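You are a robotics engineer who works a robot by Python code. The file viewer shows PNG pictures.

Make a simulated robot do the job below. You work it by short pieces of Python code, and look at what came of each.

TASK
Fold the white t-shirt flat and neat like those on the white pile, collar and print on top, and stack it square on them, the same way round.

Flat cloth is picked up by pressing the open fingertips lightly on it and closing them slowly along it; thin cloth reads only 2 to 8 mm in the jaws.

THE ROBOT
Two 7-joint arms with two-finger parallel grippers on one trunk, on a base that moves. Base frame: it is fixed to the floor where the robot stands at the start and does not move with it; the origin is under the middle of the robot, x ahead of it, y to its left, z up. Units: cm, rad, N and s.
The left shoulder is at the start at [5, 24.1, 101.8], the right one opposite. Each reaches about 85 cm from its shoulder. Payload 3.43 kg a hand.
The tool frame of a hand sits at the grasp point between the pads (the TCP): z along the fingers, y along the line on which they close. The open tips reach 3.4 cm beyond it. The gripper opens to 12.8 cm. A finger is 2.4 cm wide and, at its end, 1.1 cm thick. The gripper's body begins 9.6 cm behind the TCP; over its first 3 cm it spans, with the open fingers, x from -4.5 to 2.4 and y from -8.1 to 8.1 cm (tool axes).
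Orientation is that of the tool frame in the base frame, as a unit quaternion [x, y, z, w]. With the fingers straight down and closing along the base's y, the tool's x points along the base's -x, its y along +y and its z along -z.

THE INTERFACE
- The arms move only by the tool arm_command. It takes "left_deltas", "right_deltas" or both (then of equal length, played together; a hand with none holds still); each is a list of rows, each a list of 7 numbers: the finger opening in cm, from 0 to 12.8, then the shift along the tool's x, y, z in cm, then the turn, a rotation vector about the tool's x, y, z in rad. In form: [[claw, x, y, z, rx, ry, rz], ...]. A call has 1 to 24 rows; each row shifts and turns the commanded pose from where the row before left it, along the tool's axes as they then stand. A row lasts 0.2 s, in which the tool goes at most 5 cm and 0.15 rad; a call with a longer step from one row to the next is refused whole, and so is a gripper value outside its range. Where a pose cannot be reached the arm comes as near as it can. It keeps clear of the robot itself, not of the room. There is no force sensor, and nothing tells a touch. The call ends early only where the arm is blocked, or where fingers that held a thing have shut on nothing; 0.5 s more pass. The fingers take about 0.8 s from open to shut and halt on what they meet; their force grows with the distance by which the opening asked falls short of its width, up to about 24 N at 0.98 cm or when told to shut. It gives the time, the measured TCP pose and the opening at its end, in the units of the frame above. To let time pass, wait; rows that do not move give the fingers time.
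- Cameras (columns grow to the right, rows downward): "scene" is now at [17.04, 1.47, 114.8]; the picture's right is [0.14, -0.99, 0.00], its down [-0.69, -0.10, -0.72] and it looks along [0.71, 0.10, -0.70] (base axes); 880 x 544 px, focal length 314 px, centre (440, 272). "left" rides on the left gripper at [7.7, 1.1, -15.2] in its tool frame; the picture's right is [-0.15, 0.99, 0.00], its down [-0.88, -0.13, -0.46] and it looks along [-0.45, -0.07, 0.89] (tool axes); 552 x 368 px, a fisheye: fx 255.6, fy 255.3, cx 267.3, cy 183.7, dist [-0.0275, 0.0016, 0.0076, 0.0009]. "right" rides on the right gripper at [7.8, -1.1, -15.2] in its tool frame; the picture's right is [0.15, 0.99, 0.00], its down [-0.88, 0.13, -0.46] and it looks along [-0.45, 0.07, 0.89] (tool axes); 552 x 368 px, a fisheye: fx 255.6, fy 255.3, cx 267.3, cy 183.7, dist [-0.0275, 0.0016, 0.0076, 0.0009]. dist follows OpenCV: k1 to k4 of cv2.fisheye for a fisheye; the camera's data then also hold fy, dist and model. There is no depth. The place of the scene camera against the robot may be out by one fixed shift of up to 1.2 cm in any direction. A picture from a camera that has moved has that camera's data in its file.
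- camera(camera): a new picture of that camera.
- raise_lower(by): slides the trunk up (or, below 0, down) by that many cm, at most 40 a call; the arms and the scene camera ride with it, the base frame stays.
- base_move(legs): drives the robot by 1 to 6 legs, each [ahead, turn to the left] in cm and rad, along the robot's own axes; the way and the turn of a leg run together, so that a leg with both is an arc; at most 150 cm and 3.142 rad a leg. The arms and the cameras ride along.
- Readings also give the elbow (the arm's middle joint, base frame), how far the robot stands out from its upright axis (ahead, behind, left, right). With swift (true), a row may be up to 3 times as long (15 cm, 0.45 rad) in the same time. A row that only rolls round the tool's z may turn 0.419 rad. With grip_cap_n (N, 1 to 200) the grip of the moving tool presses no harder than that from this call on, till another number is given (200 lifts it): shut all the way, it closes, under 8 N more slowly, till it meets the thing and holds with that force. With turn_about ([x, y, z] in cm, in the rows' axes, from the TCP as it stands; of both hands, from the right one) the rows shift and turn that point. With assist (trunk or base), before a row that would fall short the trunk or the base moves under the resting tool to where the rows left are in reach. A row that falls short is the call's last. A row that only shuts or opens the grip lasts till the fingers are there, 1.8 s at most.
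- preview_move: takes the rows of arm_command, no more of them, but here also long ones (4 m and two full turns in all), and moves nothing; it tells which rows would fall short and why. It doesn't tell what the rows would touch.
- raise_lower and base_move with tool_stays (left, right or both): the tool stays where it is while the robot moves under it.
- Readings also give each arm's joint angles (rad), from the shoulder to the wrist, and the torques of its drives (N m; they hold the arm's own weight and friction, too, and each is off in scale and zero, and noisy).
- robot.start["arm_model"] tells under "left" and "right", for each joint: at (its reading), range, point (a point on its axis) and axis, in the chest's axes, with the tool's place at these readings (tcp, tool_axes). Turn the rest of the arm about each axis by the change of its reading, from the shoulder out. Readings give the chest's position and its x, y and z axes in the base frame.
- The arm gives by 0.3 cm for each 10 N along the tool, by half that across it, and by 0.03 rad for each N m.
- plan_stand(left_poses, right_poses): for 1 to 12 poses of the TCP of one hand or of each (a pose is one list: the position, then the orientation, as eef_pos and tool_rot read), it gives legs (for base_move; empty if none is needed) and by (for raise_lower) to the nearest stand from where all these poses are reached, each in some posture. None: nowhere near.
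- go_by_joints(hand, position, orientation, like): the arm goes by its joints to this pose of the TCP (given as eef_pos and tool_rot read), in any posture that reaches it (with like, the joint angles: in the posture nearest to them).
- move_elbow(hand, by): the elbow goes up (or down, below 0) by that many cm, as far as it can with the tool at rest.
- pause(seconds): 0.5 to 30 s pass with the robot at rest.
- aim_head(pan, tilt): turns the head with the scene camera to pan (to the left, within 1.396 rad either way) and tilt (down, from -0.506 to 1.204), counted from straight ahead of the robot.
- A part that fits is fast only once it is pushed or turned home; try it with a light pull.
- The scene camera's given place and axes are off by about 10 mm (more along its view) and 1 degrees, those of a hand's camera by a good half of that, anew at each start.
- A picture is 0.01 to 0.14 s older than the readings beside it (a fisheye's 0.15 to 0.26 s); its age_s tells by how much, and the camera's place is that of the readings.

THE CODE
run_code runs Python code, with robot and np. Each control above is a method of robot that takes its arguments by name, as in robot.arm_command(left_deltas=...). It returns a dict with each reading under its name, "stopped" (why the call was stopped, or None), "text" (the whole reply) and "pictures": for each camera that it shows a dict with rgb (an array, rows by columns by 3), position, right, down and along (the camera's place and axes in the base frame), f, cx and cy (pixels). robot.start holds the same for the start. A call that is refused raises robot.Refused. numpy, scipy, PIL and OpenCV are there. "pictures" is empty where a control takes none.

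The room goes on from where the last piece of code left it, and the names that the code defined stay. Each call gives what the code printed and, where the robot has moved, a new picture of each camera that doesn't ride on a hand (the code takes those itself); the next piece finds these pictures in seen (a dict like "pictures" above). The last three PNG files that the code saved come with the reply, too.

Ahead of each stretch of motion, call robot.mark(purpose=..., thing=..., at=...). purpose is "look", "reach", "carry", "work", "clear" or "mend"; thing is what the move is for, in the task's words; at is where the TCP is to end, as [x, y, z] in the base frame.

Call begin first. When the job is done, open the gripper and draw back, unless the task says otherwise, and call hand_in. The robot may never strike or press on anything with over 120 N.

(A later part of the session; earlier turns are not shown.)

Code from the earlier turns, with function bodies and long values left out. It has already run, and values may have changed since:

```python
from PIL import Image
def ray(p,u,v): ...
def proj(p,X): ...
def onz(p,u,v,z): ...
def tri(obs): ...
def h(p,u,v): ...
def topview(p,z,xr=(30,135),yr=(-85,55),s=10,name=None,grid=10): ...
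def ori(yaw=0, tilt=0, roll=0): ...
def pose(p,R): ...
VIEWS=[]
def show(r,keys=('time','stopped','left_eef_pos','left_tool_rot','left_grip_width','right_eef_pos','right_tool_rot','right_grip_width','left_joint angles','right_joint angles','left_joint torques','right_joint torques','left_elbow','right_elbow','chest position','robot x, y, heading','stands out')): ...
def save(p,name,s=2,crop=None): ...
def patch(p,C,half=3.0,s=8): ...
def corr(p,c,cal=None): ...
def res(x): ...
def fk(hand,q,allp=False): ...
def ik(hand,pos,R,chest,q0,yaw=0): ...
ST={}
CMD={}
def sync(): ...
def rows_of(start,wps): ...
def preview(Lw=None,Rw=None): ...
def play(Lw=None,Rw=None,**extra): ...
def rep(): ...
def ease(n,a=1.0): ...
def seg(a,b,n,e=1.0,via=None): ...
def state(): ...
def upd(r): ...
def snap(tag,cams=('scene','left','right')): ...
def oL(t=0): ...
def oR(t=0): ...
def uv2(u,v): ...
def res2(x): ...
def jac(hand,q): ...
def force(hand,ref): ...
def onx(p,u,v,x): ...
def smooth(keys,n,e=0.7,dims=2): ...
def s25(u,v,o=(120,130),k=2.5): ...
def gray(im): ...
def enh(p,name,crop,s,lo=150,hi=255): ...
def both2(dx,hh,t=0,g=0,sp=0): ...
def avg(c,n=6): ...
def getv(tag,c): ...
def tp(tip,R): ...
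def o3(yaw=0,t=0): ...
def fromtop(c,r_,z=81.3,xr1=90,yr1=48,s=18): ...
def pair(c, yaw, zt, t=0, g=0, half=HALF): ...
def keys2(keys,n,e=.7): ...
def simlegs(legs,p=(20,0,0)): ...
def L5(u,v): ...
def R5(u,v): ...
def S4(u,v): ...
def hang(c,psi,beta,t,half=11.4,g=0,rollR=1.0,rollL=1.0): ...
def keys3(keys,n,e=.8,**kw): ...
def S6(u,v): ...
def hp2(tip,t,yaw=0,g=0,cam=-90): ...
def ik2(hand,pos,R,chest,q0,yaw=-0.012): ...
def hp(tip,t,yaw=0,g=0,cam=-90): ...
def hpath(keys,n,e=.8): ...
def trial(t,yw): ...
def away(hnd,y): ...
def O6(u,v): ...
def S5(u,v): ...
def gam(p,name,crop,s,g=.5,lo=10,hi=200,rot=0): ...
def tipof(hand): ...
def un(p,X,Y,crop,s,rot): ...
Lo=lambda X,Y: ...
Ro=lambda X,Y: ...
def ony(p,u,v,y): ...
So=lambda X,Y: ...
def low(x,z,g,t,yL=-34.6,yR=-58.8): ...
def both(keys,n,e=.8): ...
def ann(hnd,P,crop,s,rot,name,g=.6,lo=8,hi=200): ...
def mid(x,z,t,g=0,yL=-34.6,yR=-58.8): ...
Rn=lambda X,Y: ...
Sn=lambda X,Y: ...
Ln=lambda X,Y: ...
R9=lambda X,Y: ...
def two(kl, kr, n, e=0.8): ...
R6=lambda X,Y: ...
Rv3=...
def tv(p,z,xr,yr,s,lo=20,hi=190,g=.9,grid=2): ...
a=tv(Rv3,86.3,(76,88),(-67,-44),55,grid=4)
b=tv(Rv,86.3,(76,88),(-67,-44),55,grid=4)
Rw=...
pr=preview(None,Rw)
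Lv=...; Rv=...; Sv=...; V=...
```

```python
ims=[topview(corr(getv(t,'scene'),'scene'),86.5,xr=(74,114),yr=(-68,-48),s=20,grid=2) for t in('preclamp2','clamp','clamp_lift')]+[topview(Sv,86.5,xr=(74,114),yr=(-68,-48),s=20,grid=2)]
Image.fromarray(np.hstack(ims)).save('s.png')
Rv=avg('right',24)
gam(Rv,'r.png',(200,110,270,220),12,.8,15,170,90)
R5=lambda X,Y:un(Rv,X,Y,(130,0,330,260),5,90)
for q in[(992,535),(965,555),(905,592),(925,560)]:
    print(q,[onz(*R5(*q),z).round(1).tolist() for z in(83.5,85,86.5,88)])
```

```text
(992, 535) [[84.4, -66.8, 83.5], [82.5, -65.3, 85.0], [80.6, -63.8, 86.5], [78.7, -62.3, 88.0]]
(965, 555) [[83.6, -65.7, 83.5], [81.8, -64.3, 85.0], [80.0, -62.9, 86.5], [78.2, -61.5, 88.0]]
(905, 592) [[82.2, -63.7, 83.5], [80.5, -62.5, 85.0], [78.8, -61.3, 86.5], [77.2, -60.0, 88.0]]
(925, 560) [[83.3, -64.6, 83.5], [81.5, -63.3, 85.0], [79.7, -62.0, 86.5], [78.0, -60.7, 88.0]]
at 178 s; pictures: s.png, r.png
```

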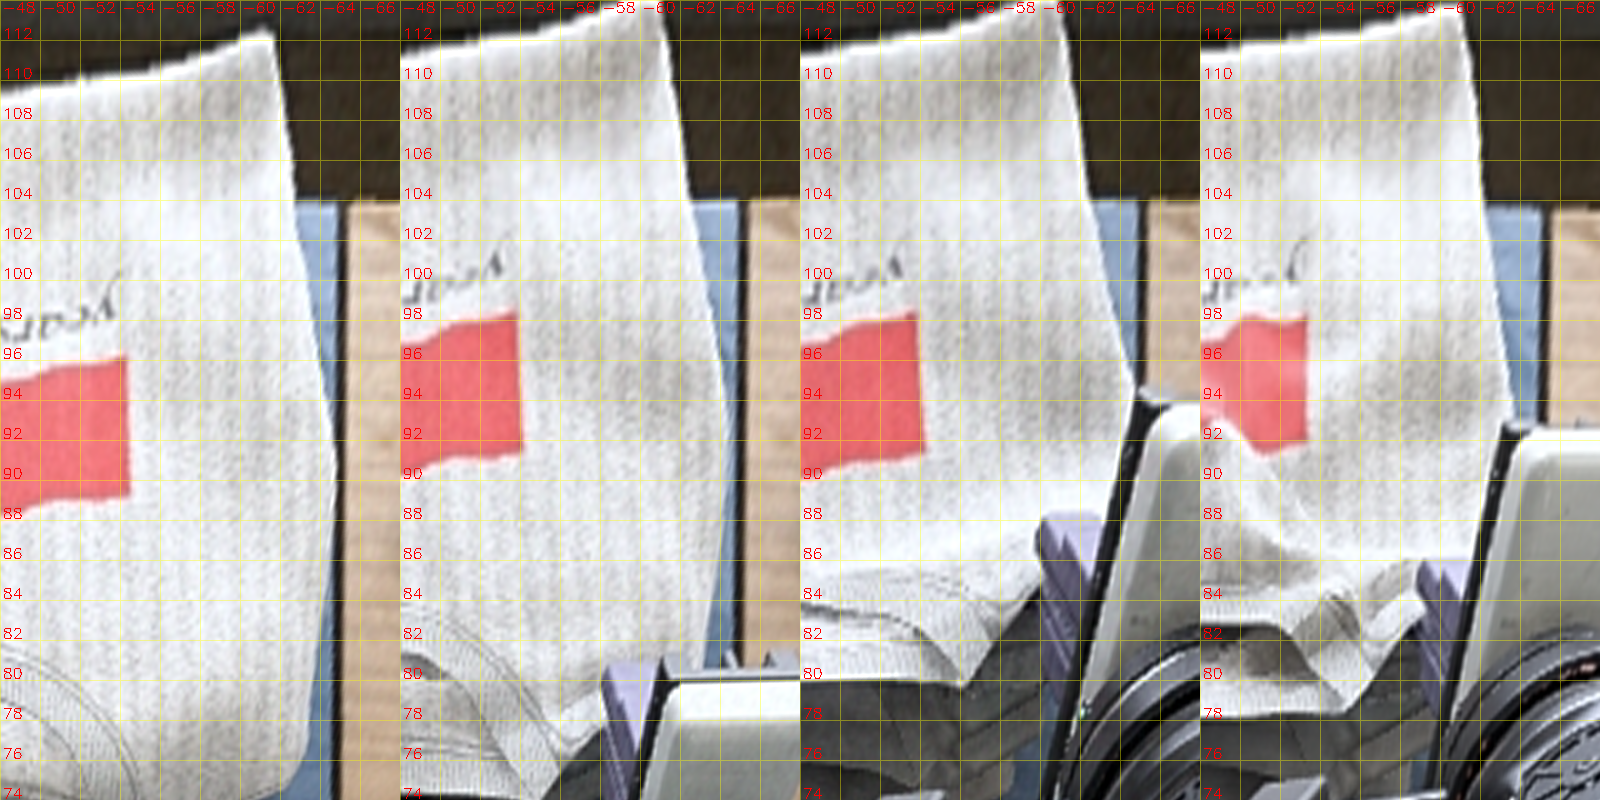

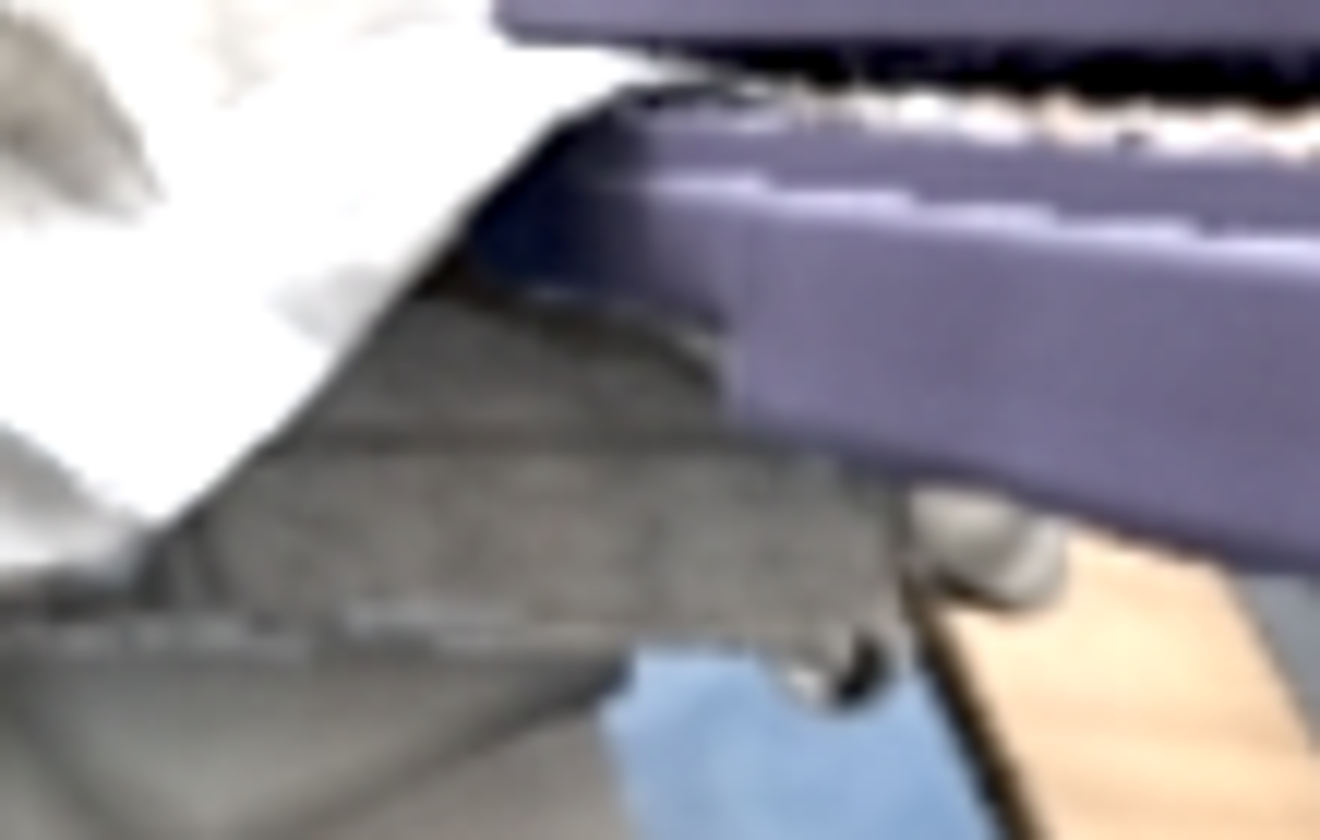

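```python
Lw,Rw=two([(80,-34.6,88.8,58,0),(77,-34.6,88.0,62,0)],[(80.3,-58.6,90.3,58,0),(76.6,-59.0,88.0,62,0)],4)
pr=preview(Lw,Rw)
if 'every row is in reach' in pr['text']:
    robot.mark(purpose='mend',thing='white t-shirt: draw the top layer smooth',at=Rw[-1][0].round(1).tolist())
    r=play(Lw,Rw); rep()
    V=snap('taut1'); Rv5,Sv5,Lv5=Rv,Sv,Lv
    Sv=avg('scene',6); Rv=avg('right',16); Lv=avg('left',8)
    gam(Rv,'r.png',(150,0,350,260),5,.7,10,250,90)
    gam(Lv,'l.png',(150,0,350,260),5,.7,10,230,-90)
    gam(Sv,'s.png',(325,130,555,310),6,1.3,10,250)
```

```text
every row is in reach
left pos [ 74.05 -34.59  89.6 ] err [0.05 0.01 0.  ] roterr(deg) [-0.04  0.2   0.07] grip 0.62
   q [1.866, 0.29, -2.452, 2.353, -2.833, 1.578, 0.89] tau [12.77, 0.92, 3.31, 1.08, -0.46, 0.64, -0.09] elbow [62.5, -15.3, 121.8]
right pos [ 73.69 -59.02  89.53] err [ 0.09 -0.02 -0.07] roterr(deg) [-0.14  0.38 -0.08] grip 0.25
   q [1.848, 0.3, -2.431, 2.347, -2.85, 1.567, 0.852] tau [9.81, 0.43, 4.31, 0.95, -0.42, 0.74, -0.17] elbow [61.71, -79.1, 121.3]
t 179.7 chest [27.88, -46.55, 114.52]
at 180 s; pictures: scene, r.png, l.png, s.png
```

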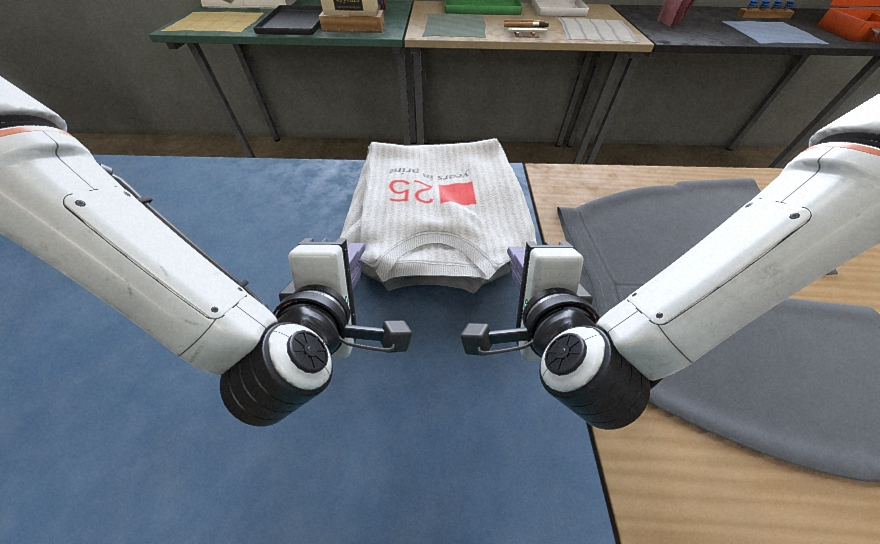

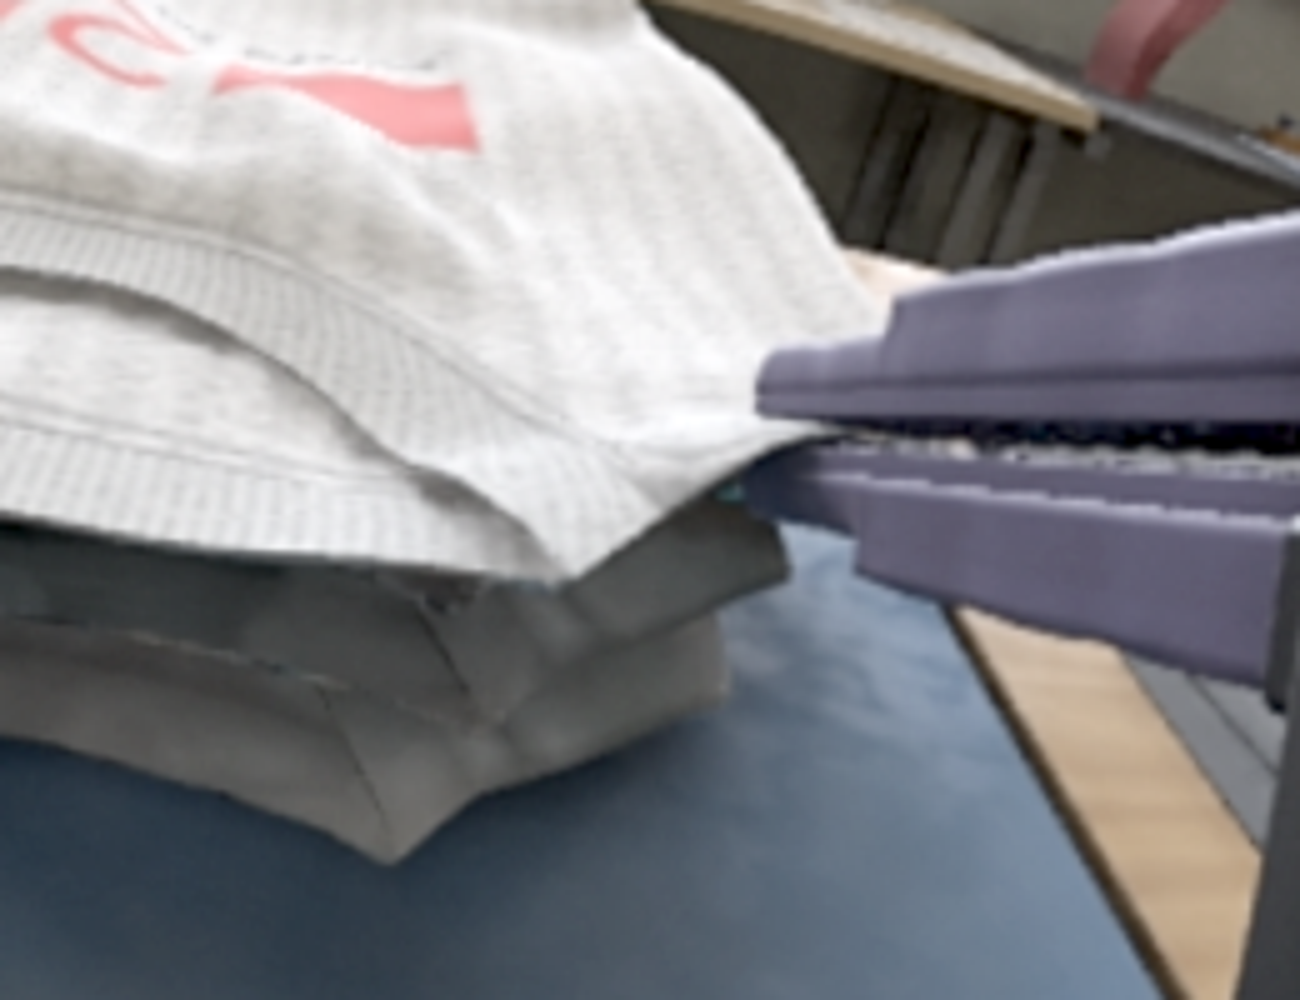

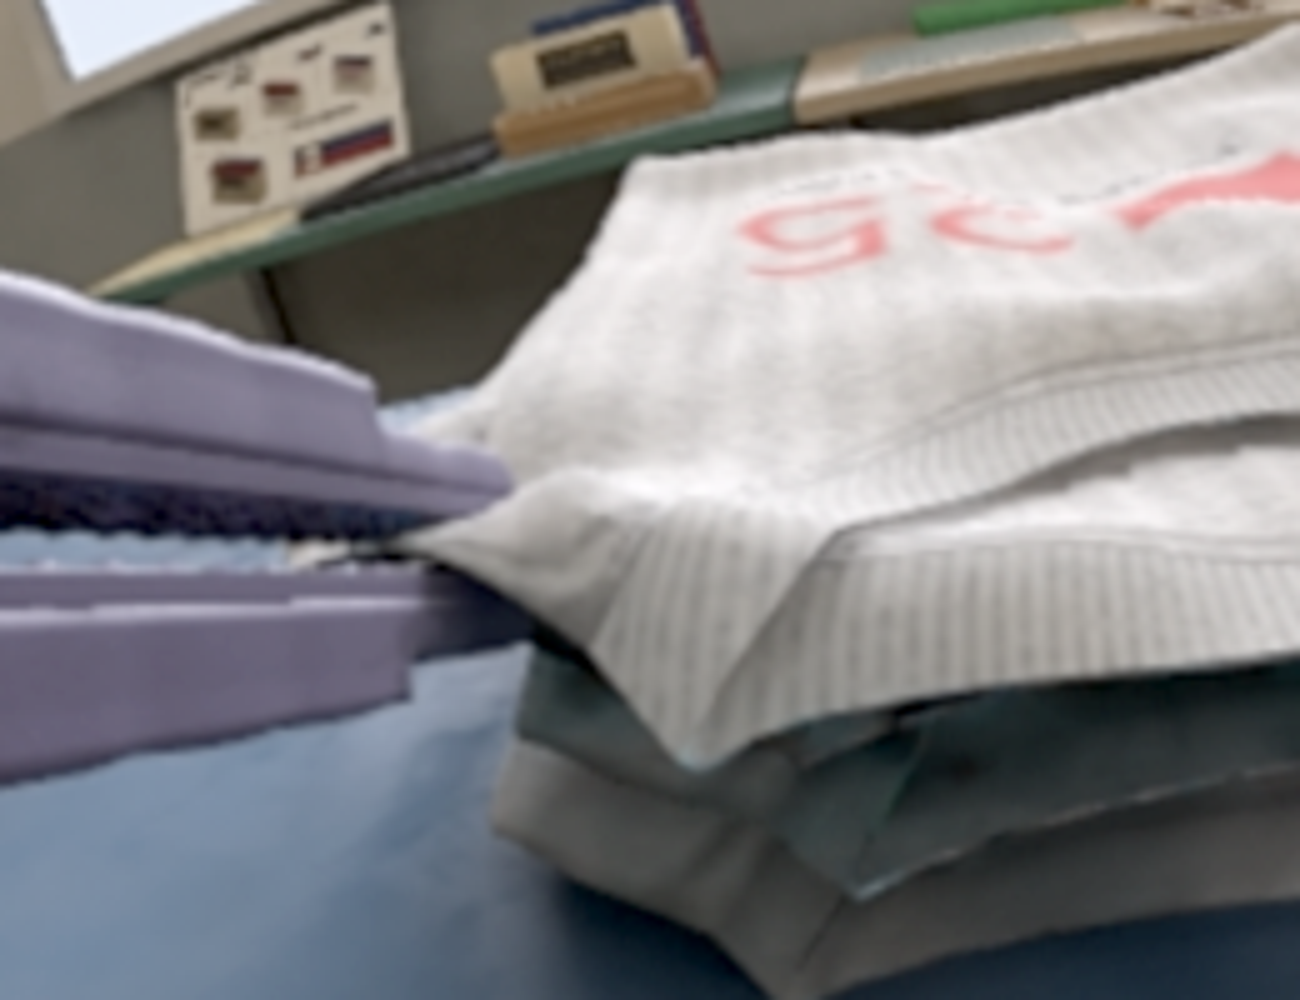

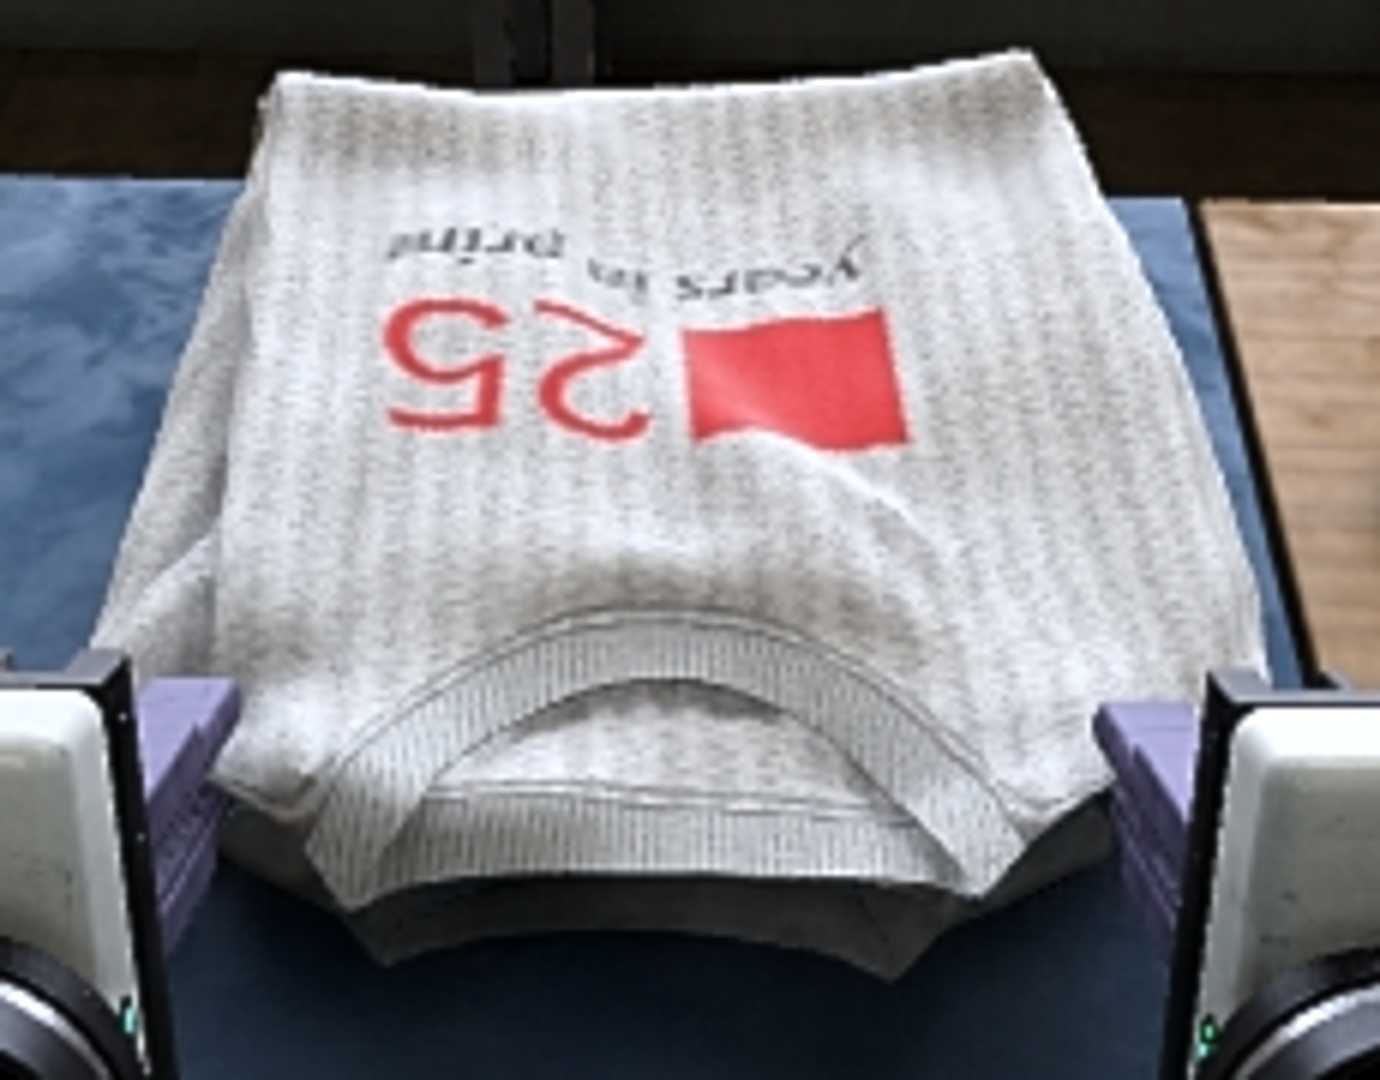

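```python
Sv=avg('scene',12)
P1=corr(getv('preclamp2','scene'),'scene')
Image.fromarray(np.hstack([topview(p,87,xr=(70,116),yr=(-68,-26),s=18,grid=2) for p in(P1,Sv)])).save('s.png')
S6=lambda X,Y:un(Sv,X,Y,(325,130,555,310),6,0); R5=lambda X,Y:un(Rv,X,Y,(150,0,350,260),5,90); L5=lambda X,Y:un(Lv,X,Y,(150,0,350,260),5,-90)
for n,a in [('sq near R',[S6(908,442),R5(482,150)]),('sq far R',[S6(884,310),R5(466,86)]),('sq near L',[S6(693,440),R5(215,92),L5(1122,226)]),('5 near',[S6(388,418),L5(750,273)]),('far L',[S6(278,73),L5(635,160)]),('tip L',[S6(350,912),L5(693,770)]),('tip R',[S6(978,897),R5(565,580)])]:
    X,e=tri(a); print(n,X.round(1),e)
save(Rv,'r.png',2)
```

```text
sq near R [ 88.7 -54.   88. ] [0.04, 0.04]
sq far R [ 95.3 -53.7  87.8] [0.03, 0.03]
sq near L [ 88.7 -47.4  88.1] [0.1, 0.1, 0.18]
5 near [ 88.8 -38.5  88.7] [0.05, 0.05]
far L [106.  -33.1  89.6] [0.06, 0.06]
tip L [ 71.6 -39.   87.5] [0.04, 0.04]
tip R [ 71.5 -54.3  88.3] [0.03, 0.03]
at 180 s; pictures: s.png, r.png
```

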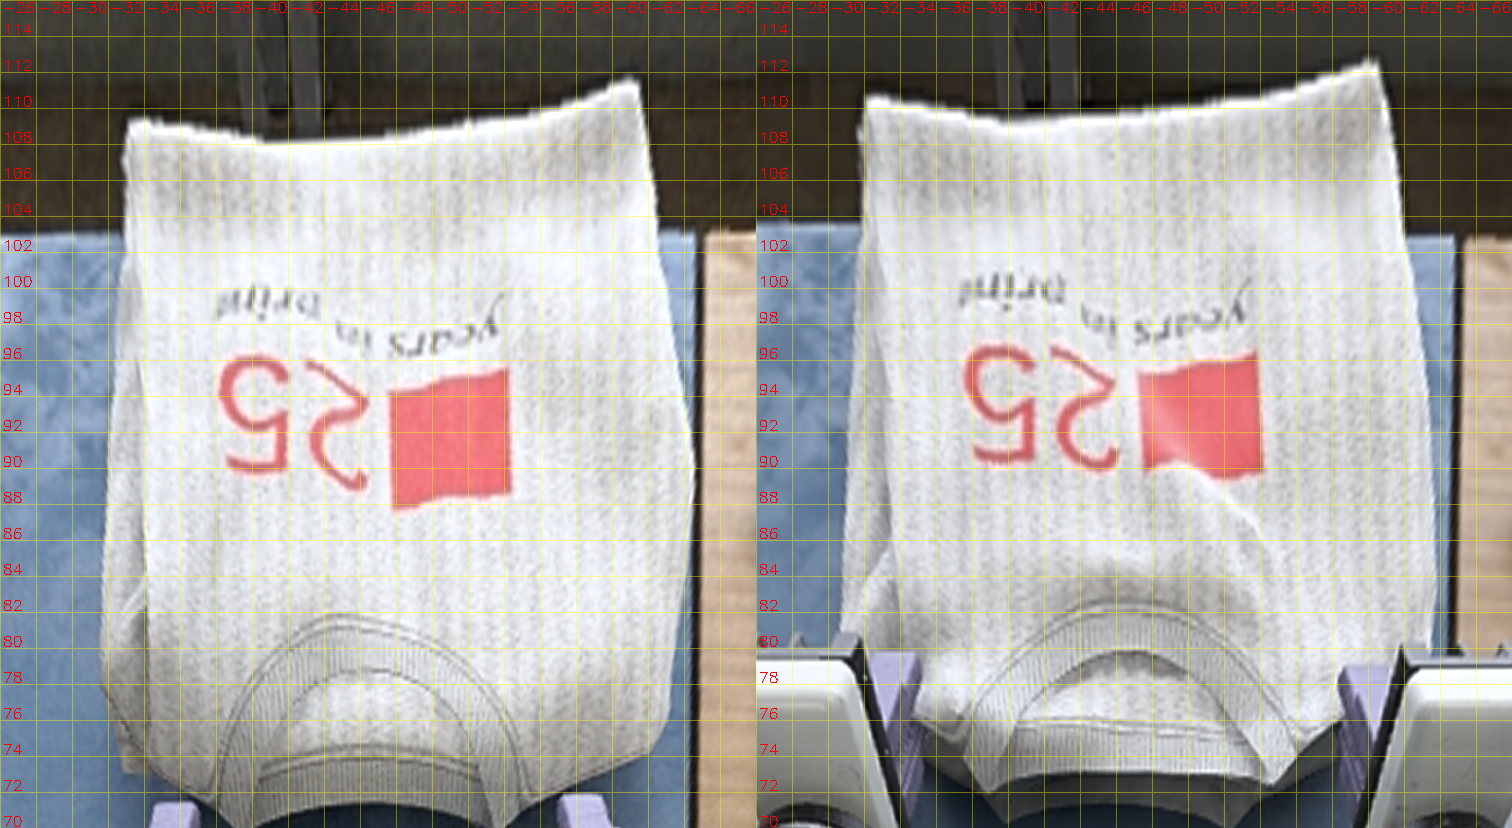

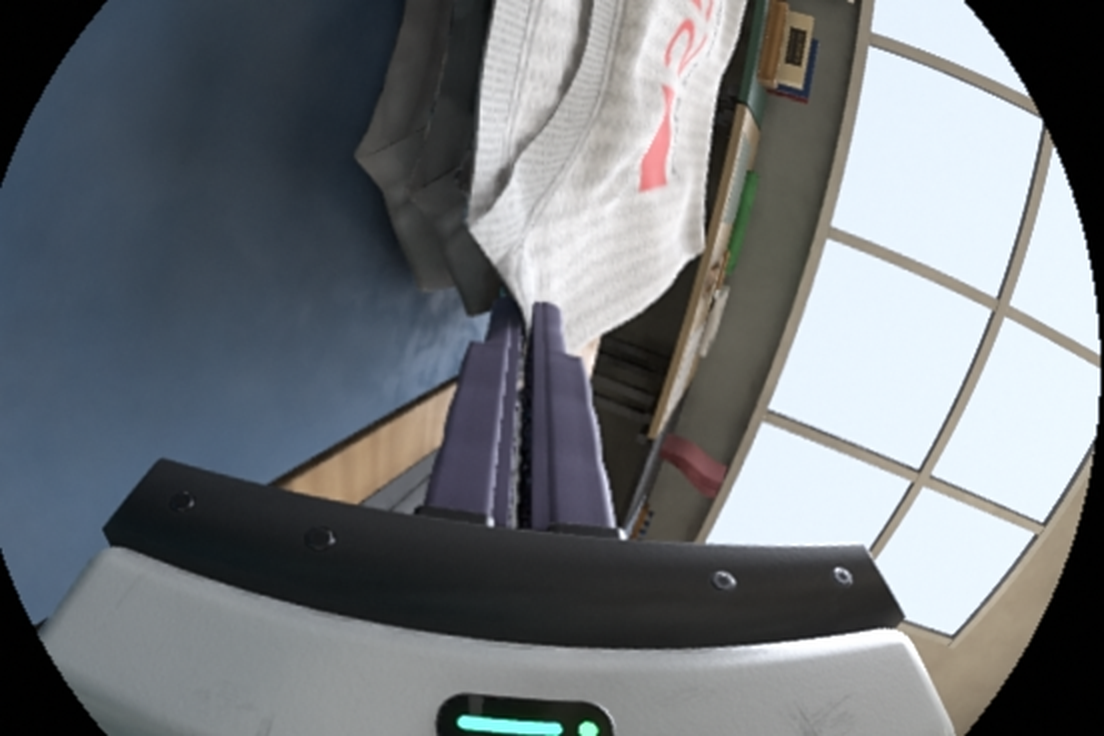

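```python
Rw=hpath([(76.6,-59,88,62,0,0,-90),(78.5,-58.8,90,59,0,0,-90),(81.8,-58.4,90.3,56,0,0,-90)],4)
pr=preview(None,Rw)
if 'every row is in reach' in pr['text']:
    robot.mark(purpose='mend',thing='white t-shirt: line up the right shoulder with the hem',at=Rw[-1][0].round(1).tolist())
    r=play(None,Rw); rep()
    V=snap('align0'); Rv6,Sv6,Lv6=Rv,Sv,Lv
    Sv=avg('scene',6); Rv=avg('right',20); Lv=avg('left',8)
    gam(Rv,'r.png',(150,0,310,260),6,.6,10,220,90)
    gam(Sv,'s.png',(325,130,555,310),6,.8,10,250)
    Image.fromarray(tv(Rv,85.6,(72,88),(-68,-46),55,grid=2)).save('l.png')
```

```text
every row is in reach
left pos [ 74.05 -34.59  89.63] err [0.05 0.01 0.03] roterr(deg) [-0.04  0.2   0.07] grip 0.62
   q [1.866, 0.291, -2.45, 2.353, -2.831, 1.576, 0.89] tau [12.42, 0.59, 2.92, 0.97, -0.51, 0.7, -0.06] elbow [62.51, -15.2, 121.8]
right pos [ 79.09 -58.48  92.18] err [ 0.11 -0.08 -0.02] roterr(deg) [-0.48  0.01  0.21] grip 0.25
   q [1.981, 0.38, -2.346, 2.208, -2.642, 1.265, 0.649] tau [9.86, -0.26, 4.81, -0.35, -0.6, 0.72, -0.08] elbow [59.8, -81.3, 125.0]
t 181.3 chest [27.86, -46.55, 114.53]
at 181 s; pictures: scene, r.png, s.png, l.png
```

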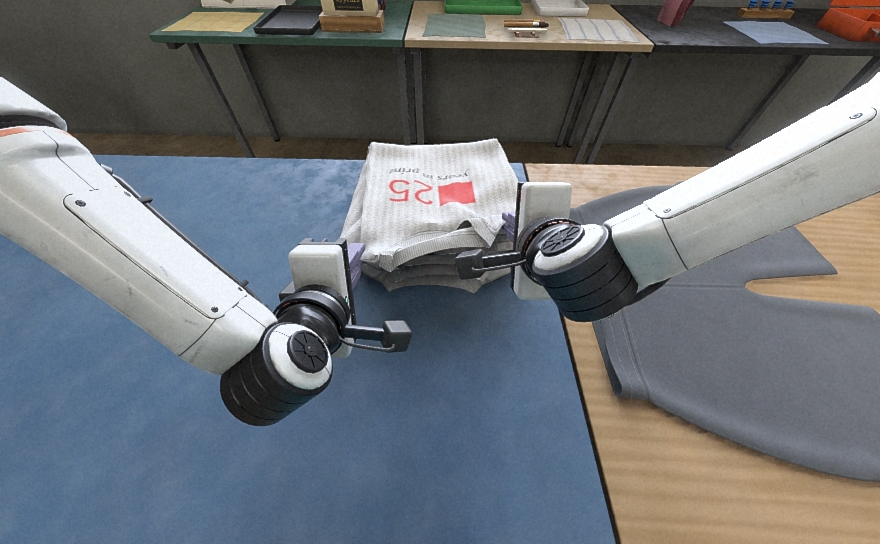

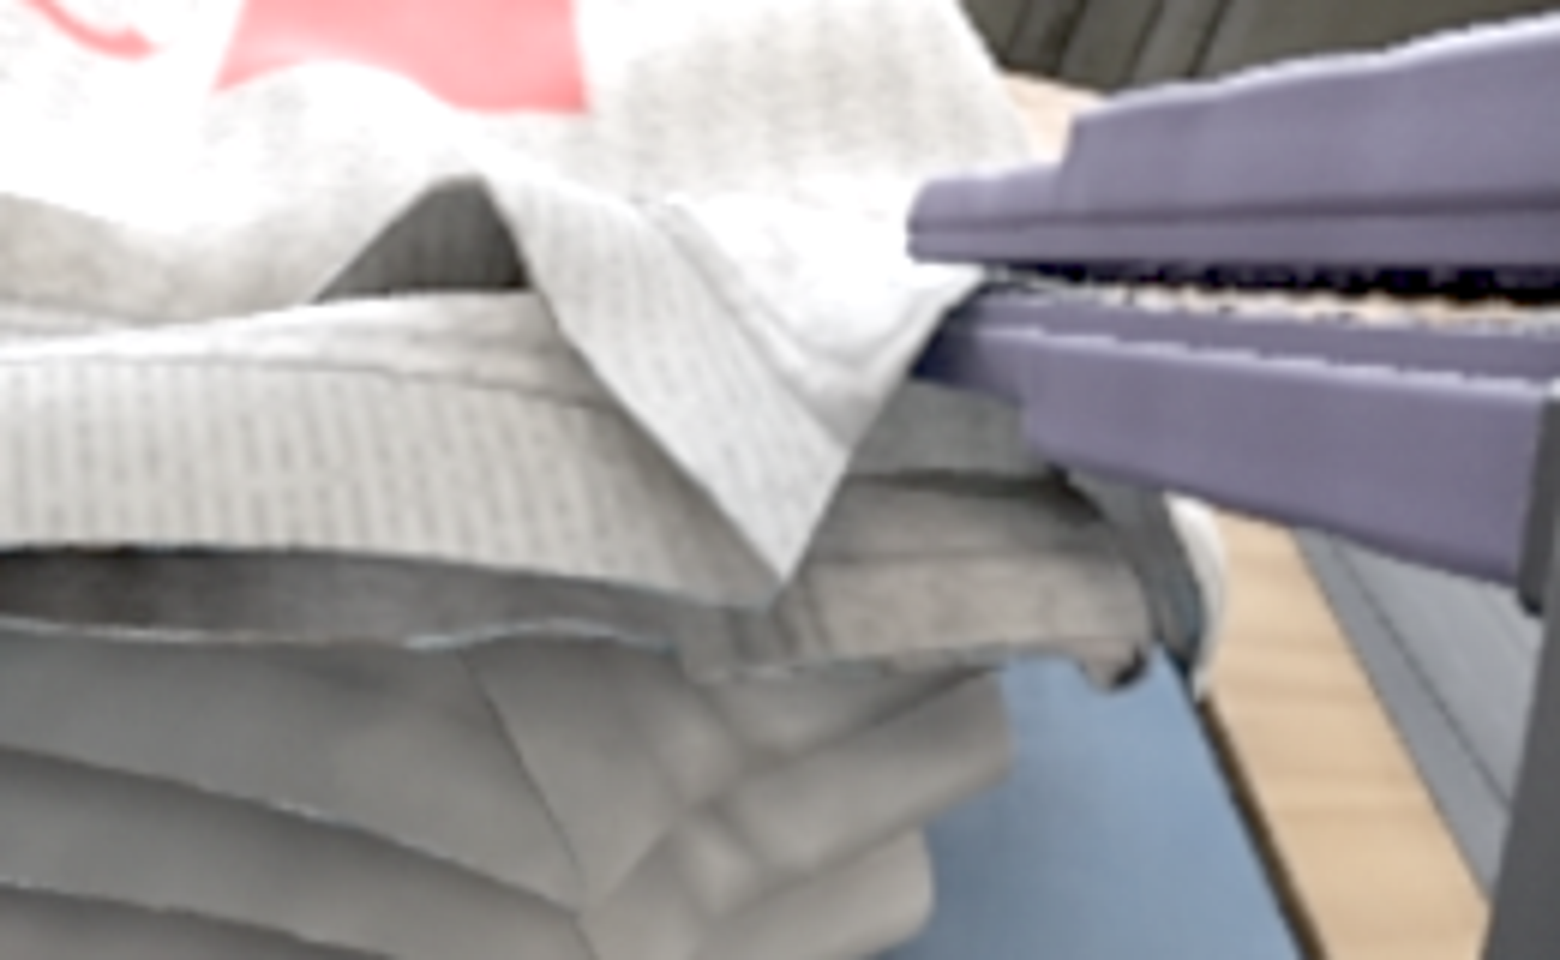

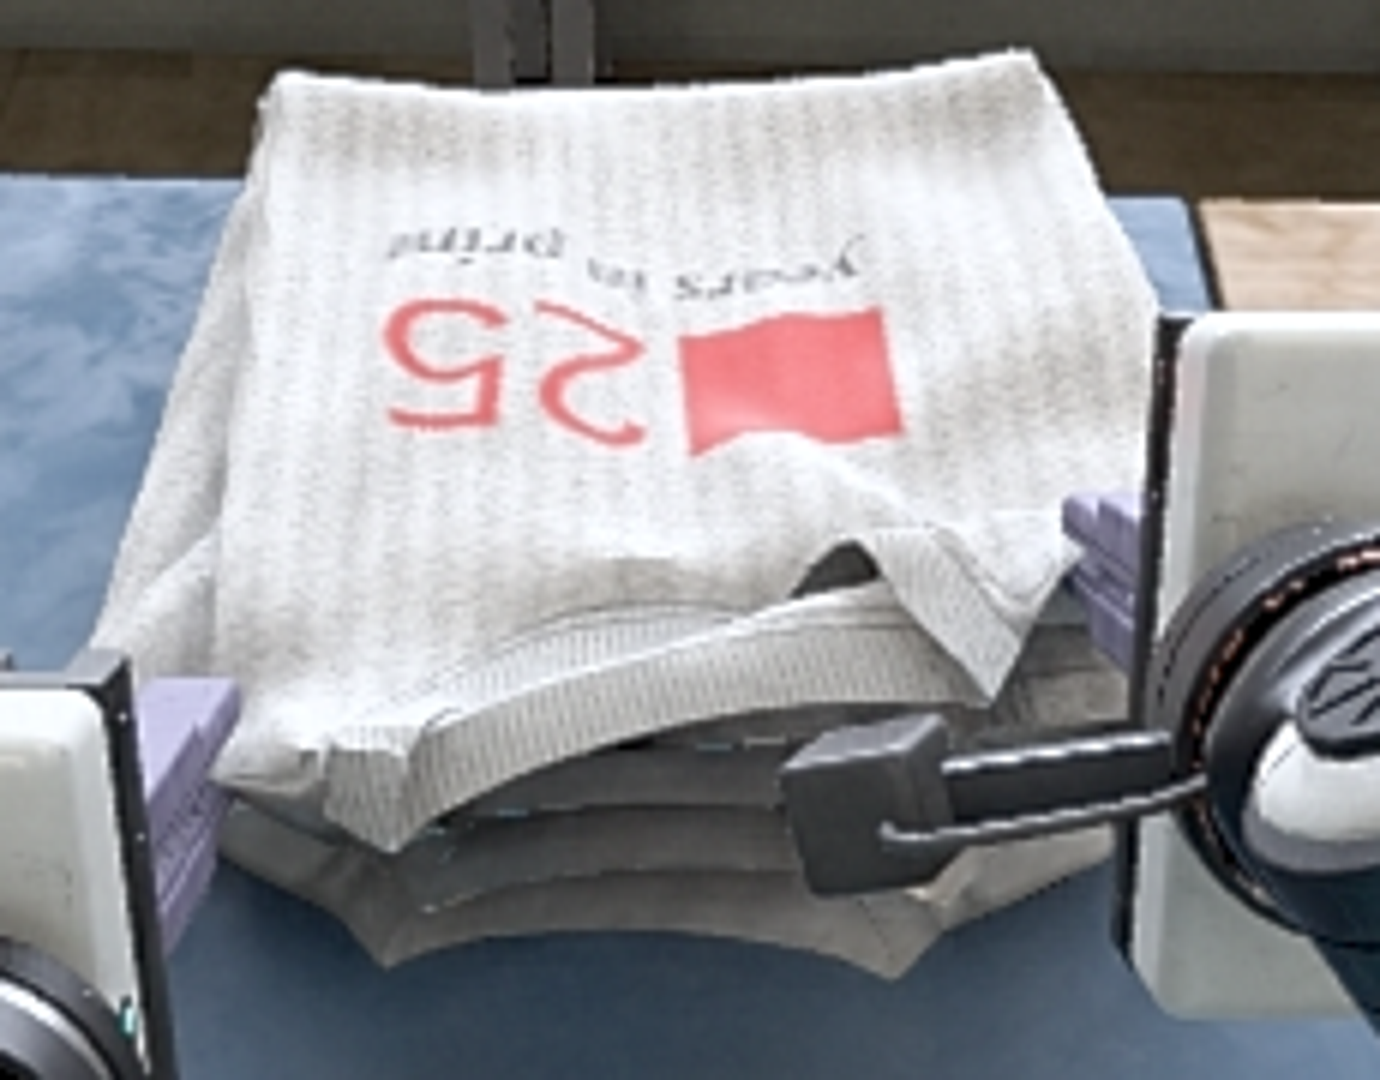

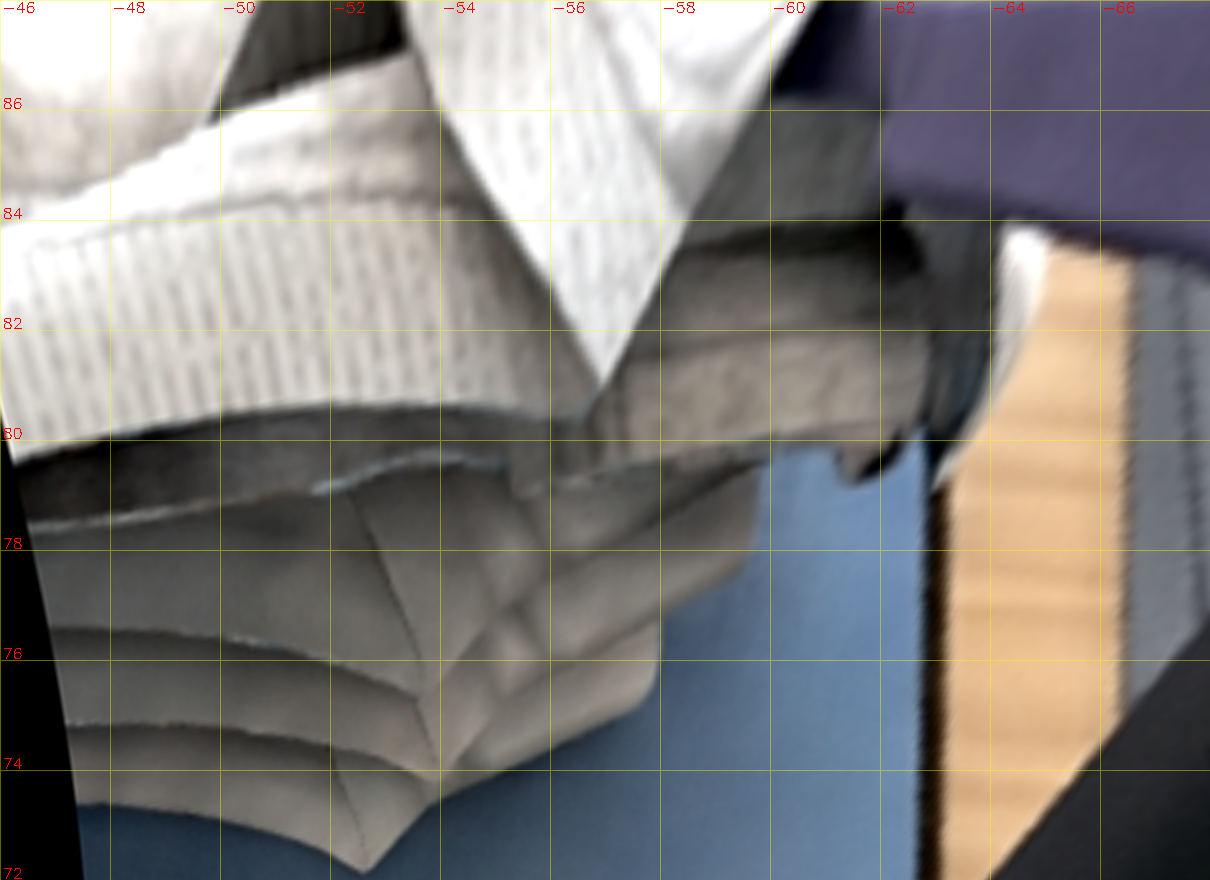

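```python
robot.mark(purpose='mend',thing='white t-shirt: close the right hem flap',at=[79.7,-54.1,89.4])
Lw,Rw=two([(77,-34.6,88,62,0),(78.5,-34.6,88.3,61,0)],[(81.8,-58.4,90.3,56,0),(82.4,-58.6,87.3,52,0)],3)
r=play(Lw,Rw)
def ez(hnd): return ST[hnd+'_eef_pos'][2]-CMD[hnd][0][2]
z=87.3; print('give',round(ez('right'),2))
for i in range(3):
    if ez('right')>0.13: break
    z-=0.3; r=play(None,[hp((82.4,-58.6,z),52,0,0,-90)]); print(z,'give',round(ez('right'),2))
if ez('right')>0.13:
    zc=z+ez('right')-0.2
    r=play(None,seg(CMD['right'],hp((82.5,-54.0,zc+0.05),52,0,0,-90),5,.8))
rep(); V=snap('cstroke')
Sv=avg('scene',6); Rv=avg('right',16)
gam(Rv,'r.png',(130,0,310,280),5,.7,10,220,90)
Image.fromarray(tv(Rv,86.2,(72,88),(-66,-44),55,grid=2)).save('l.png')
```

```text
give 0.25
left pos [ 75.52 -34.59  89.98] err [-0.01  0.01  0.03] roterr(deg) [ 0.14 -0.04  0.08] grip 0.62
   q [1.894, 0.311, -2.443, 2.316, -2.808, 1.503, 0.855] tau [13.33, 0.68, 3.19, 0.62, -0.63, 0.72, -0.07] elbow [62.2, -14.6, 122.6]
right pos [ 79.9  -54.22  89.58] err [ 0.08 -0.22  0.09] roterr(deg) [-0.69 -0.3  -0.25] grip 0.25
   q [1.838, 0.291, -2.218, 2.058, -2.553, 1.288, 0.553] tau [8.58, -0.91, 5.26, 0.28, -0.23, -0.7, -0.07] elbow [61.8, -78.5, 121.4]
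t 183.7 chest [27.83, -46.55, 114.61]
at 184 s; pictures: scene, r.png, l.png
```

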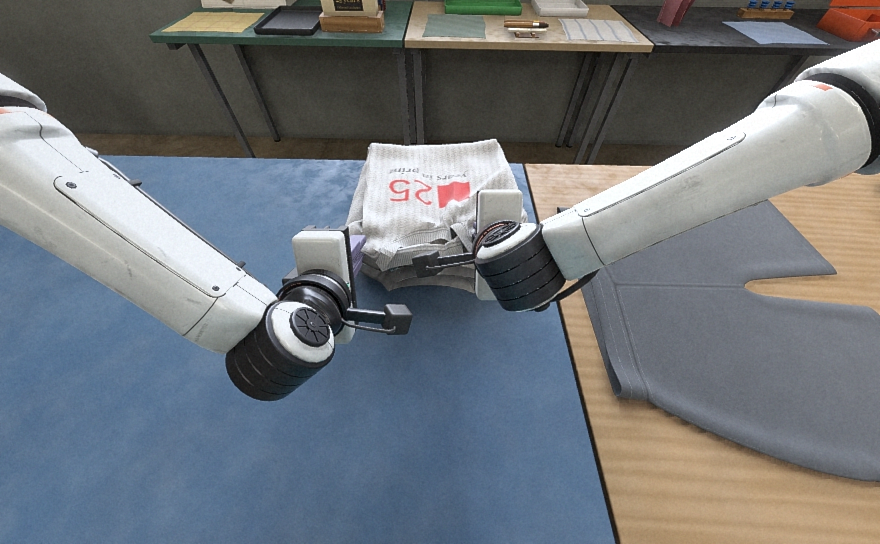

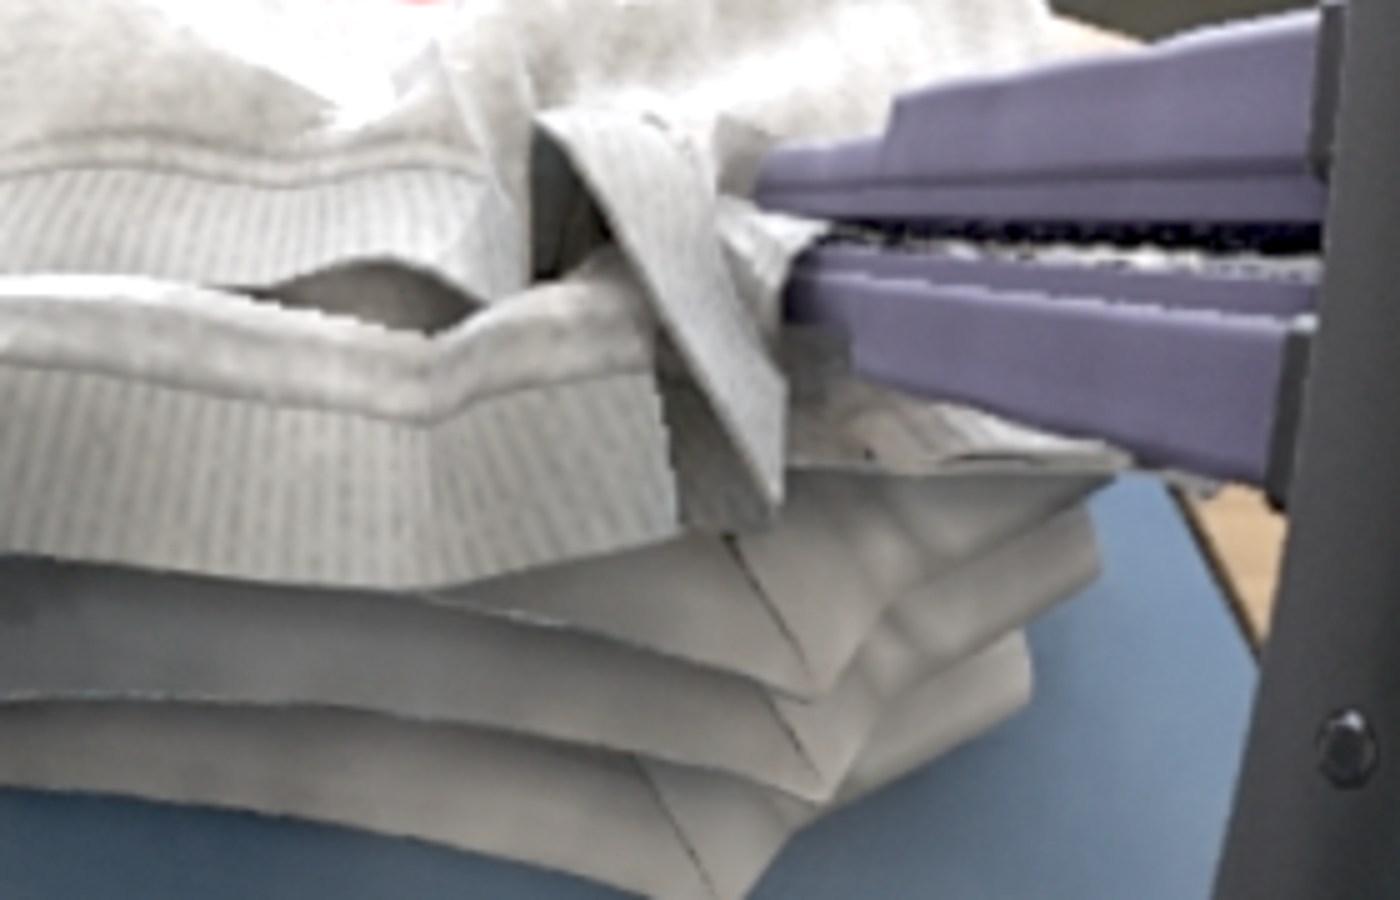

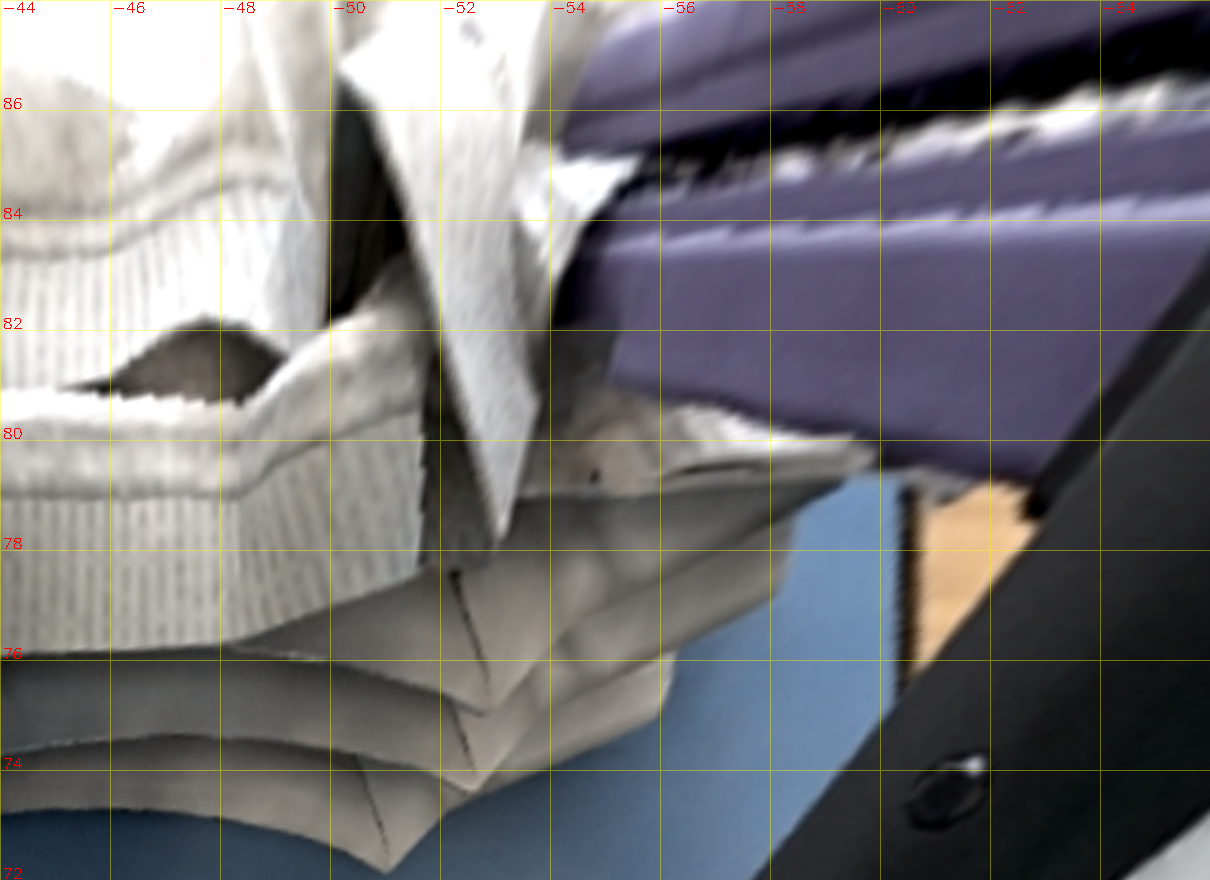

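```python
robot.mark(purpose='mend',thing='white t-shirt: line up the right shoulder with the hem',at=[78.8,-58.6,91])
p0=tipof('right')
Rw=hpath([(*p0,52,0,0,-90),(82.3,-54.8,88.9,52,0,0,-90),(81.6,-58.7,89.2,54,0,0,-90)],4)
r=play(None,Rw); rep(); V=snap('align1')
Sv=avg('scene',6); Rv=avg('right',16)
gam(Rv,'r.png',(150,0,310,260),6,.6,10,220,90)
Image.fromarray(tv(Rv,86.2,(72,88),(-66,-44),55,grid=2)).save('l.png')
```

```text
left pos [ 75.54 -34.58  89.98] err [0.01 0.02 0.03] roterr(deg) [ 0.14 -0.04  0.08] grip 0.62
   q [1.897, 0.314, -2.442, 2.318, -2.806, 1.501, 0.855] tau [12.37, 0.31, 3.02, 0.42, -0.51, 0.74, -0.03] elbow [62.1, -14.6, 122.6]
right pos [ 78.93 -58.78  91.13] err [ 0.08 -0.08 -0.07] roterr(deg) [-0.18  0.25 -0.18] grip 0.25
   q [1.908, 0.442, -2.279, 2.196, -2.634, 1.276, 0.562] tau [9.78, -0.78, 5.2, -0.79, -0.44, 0.66, -0.18] elbow [59.8, -83.0, 122.8]
t 185.2 chest [27.86, -46.55, 114.5]
at 186 s; pictures: scene, r.png, l.png
```

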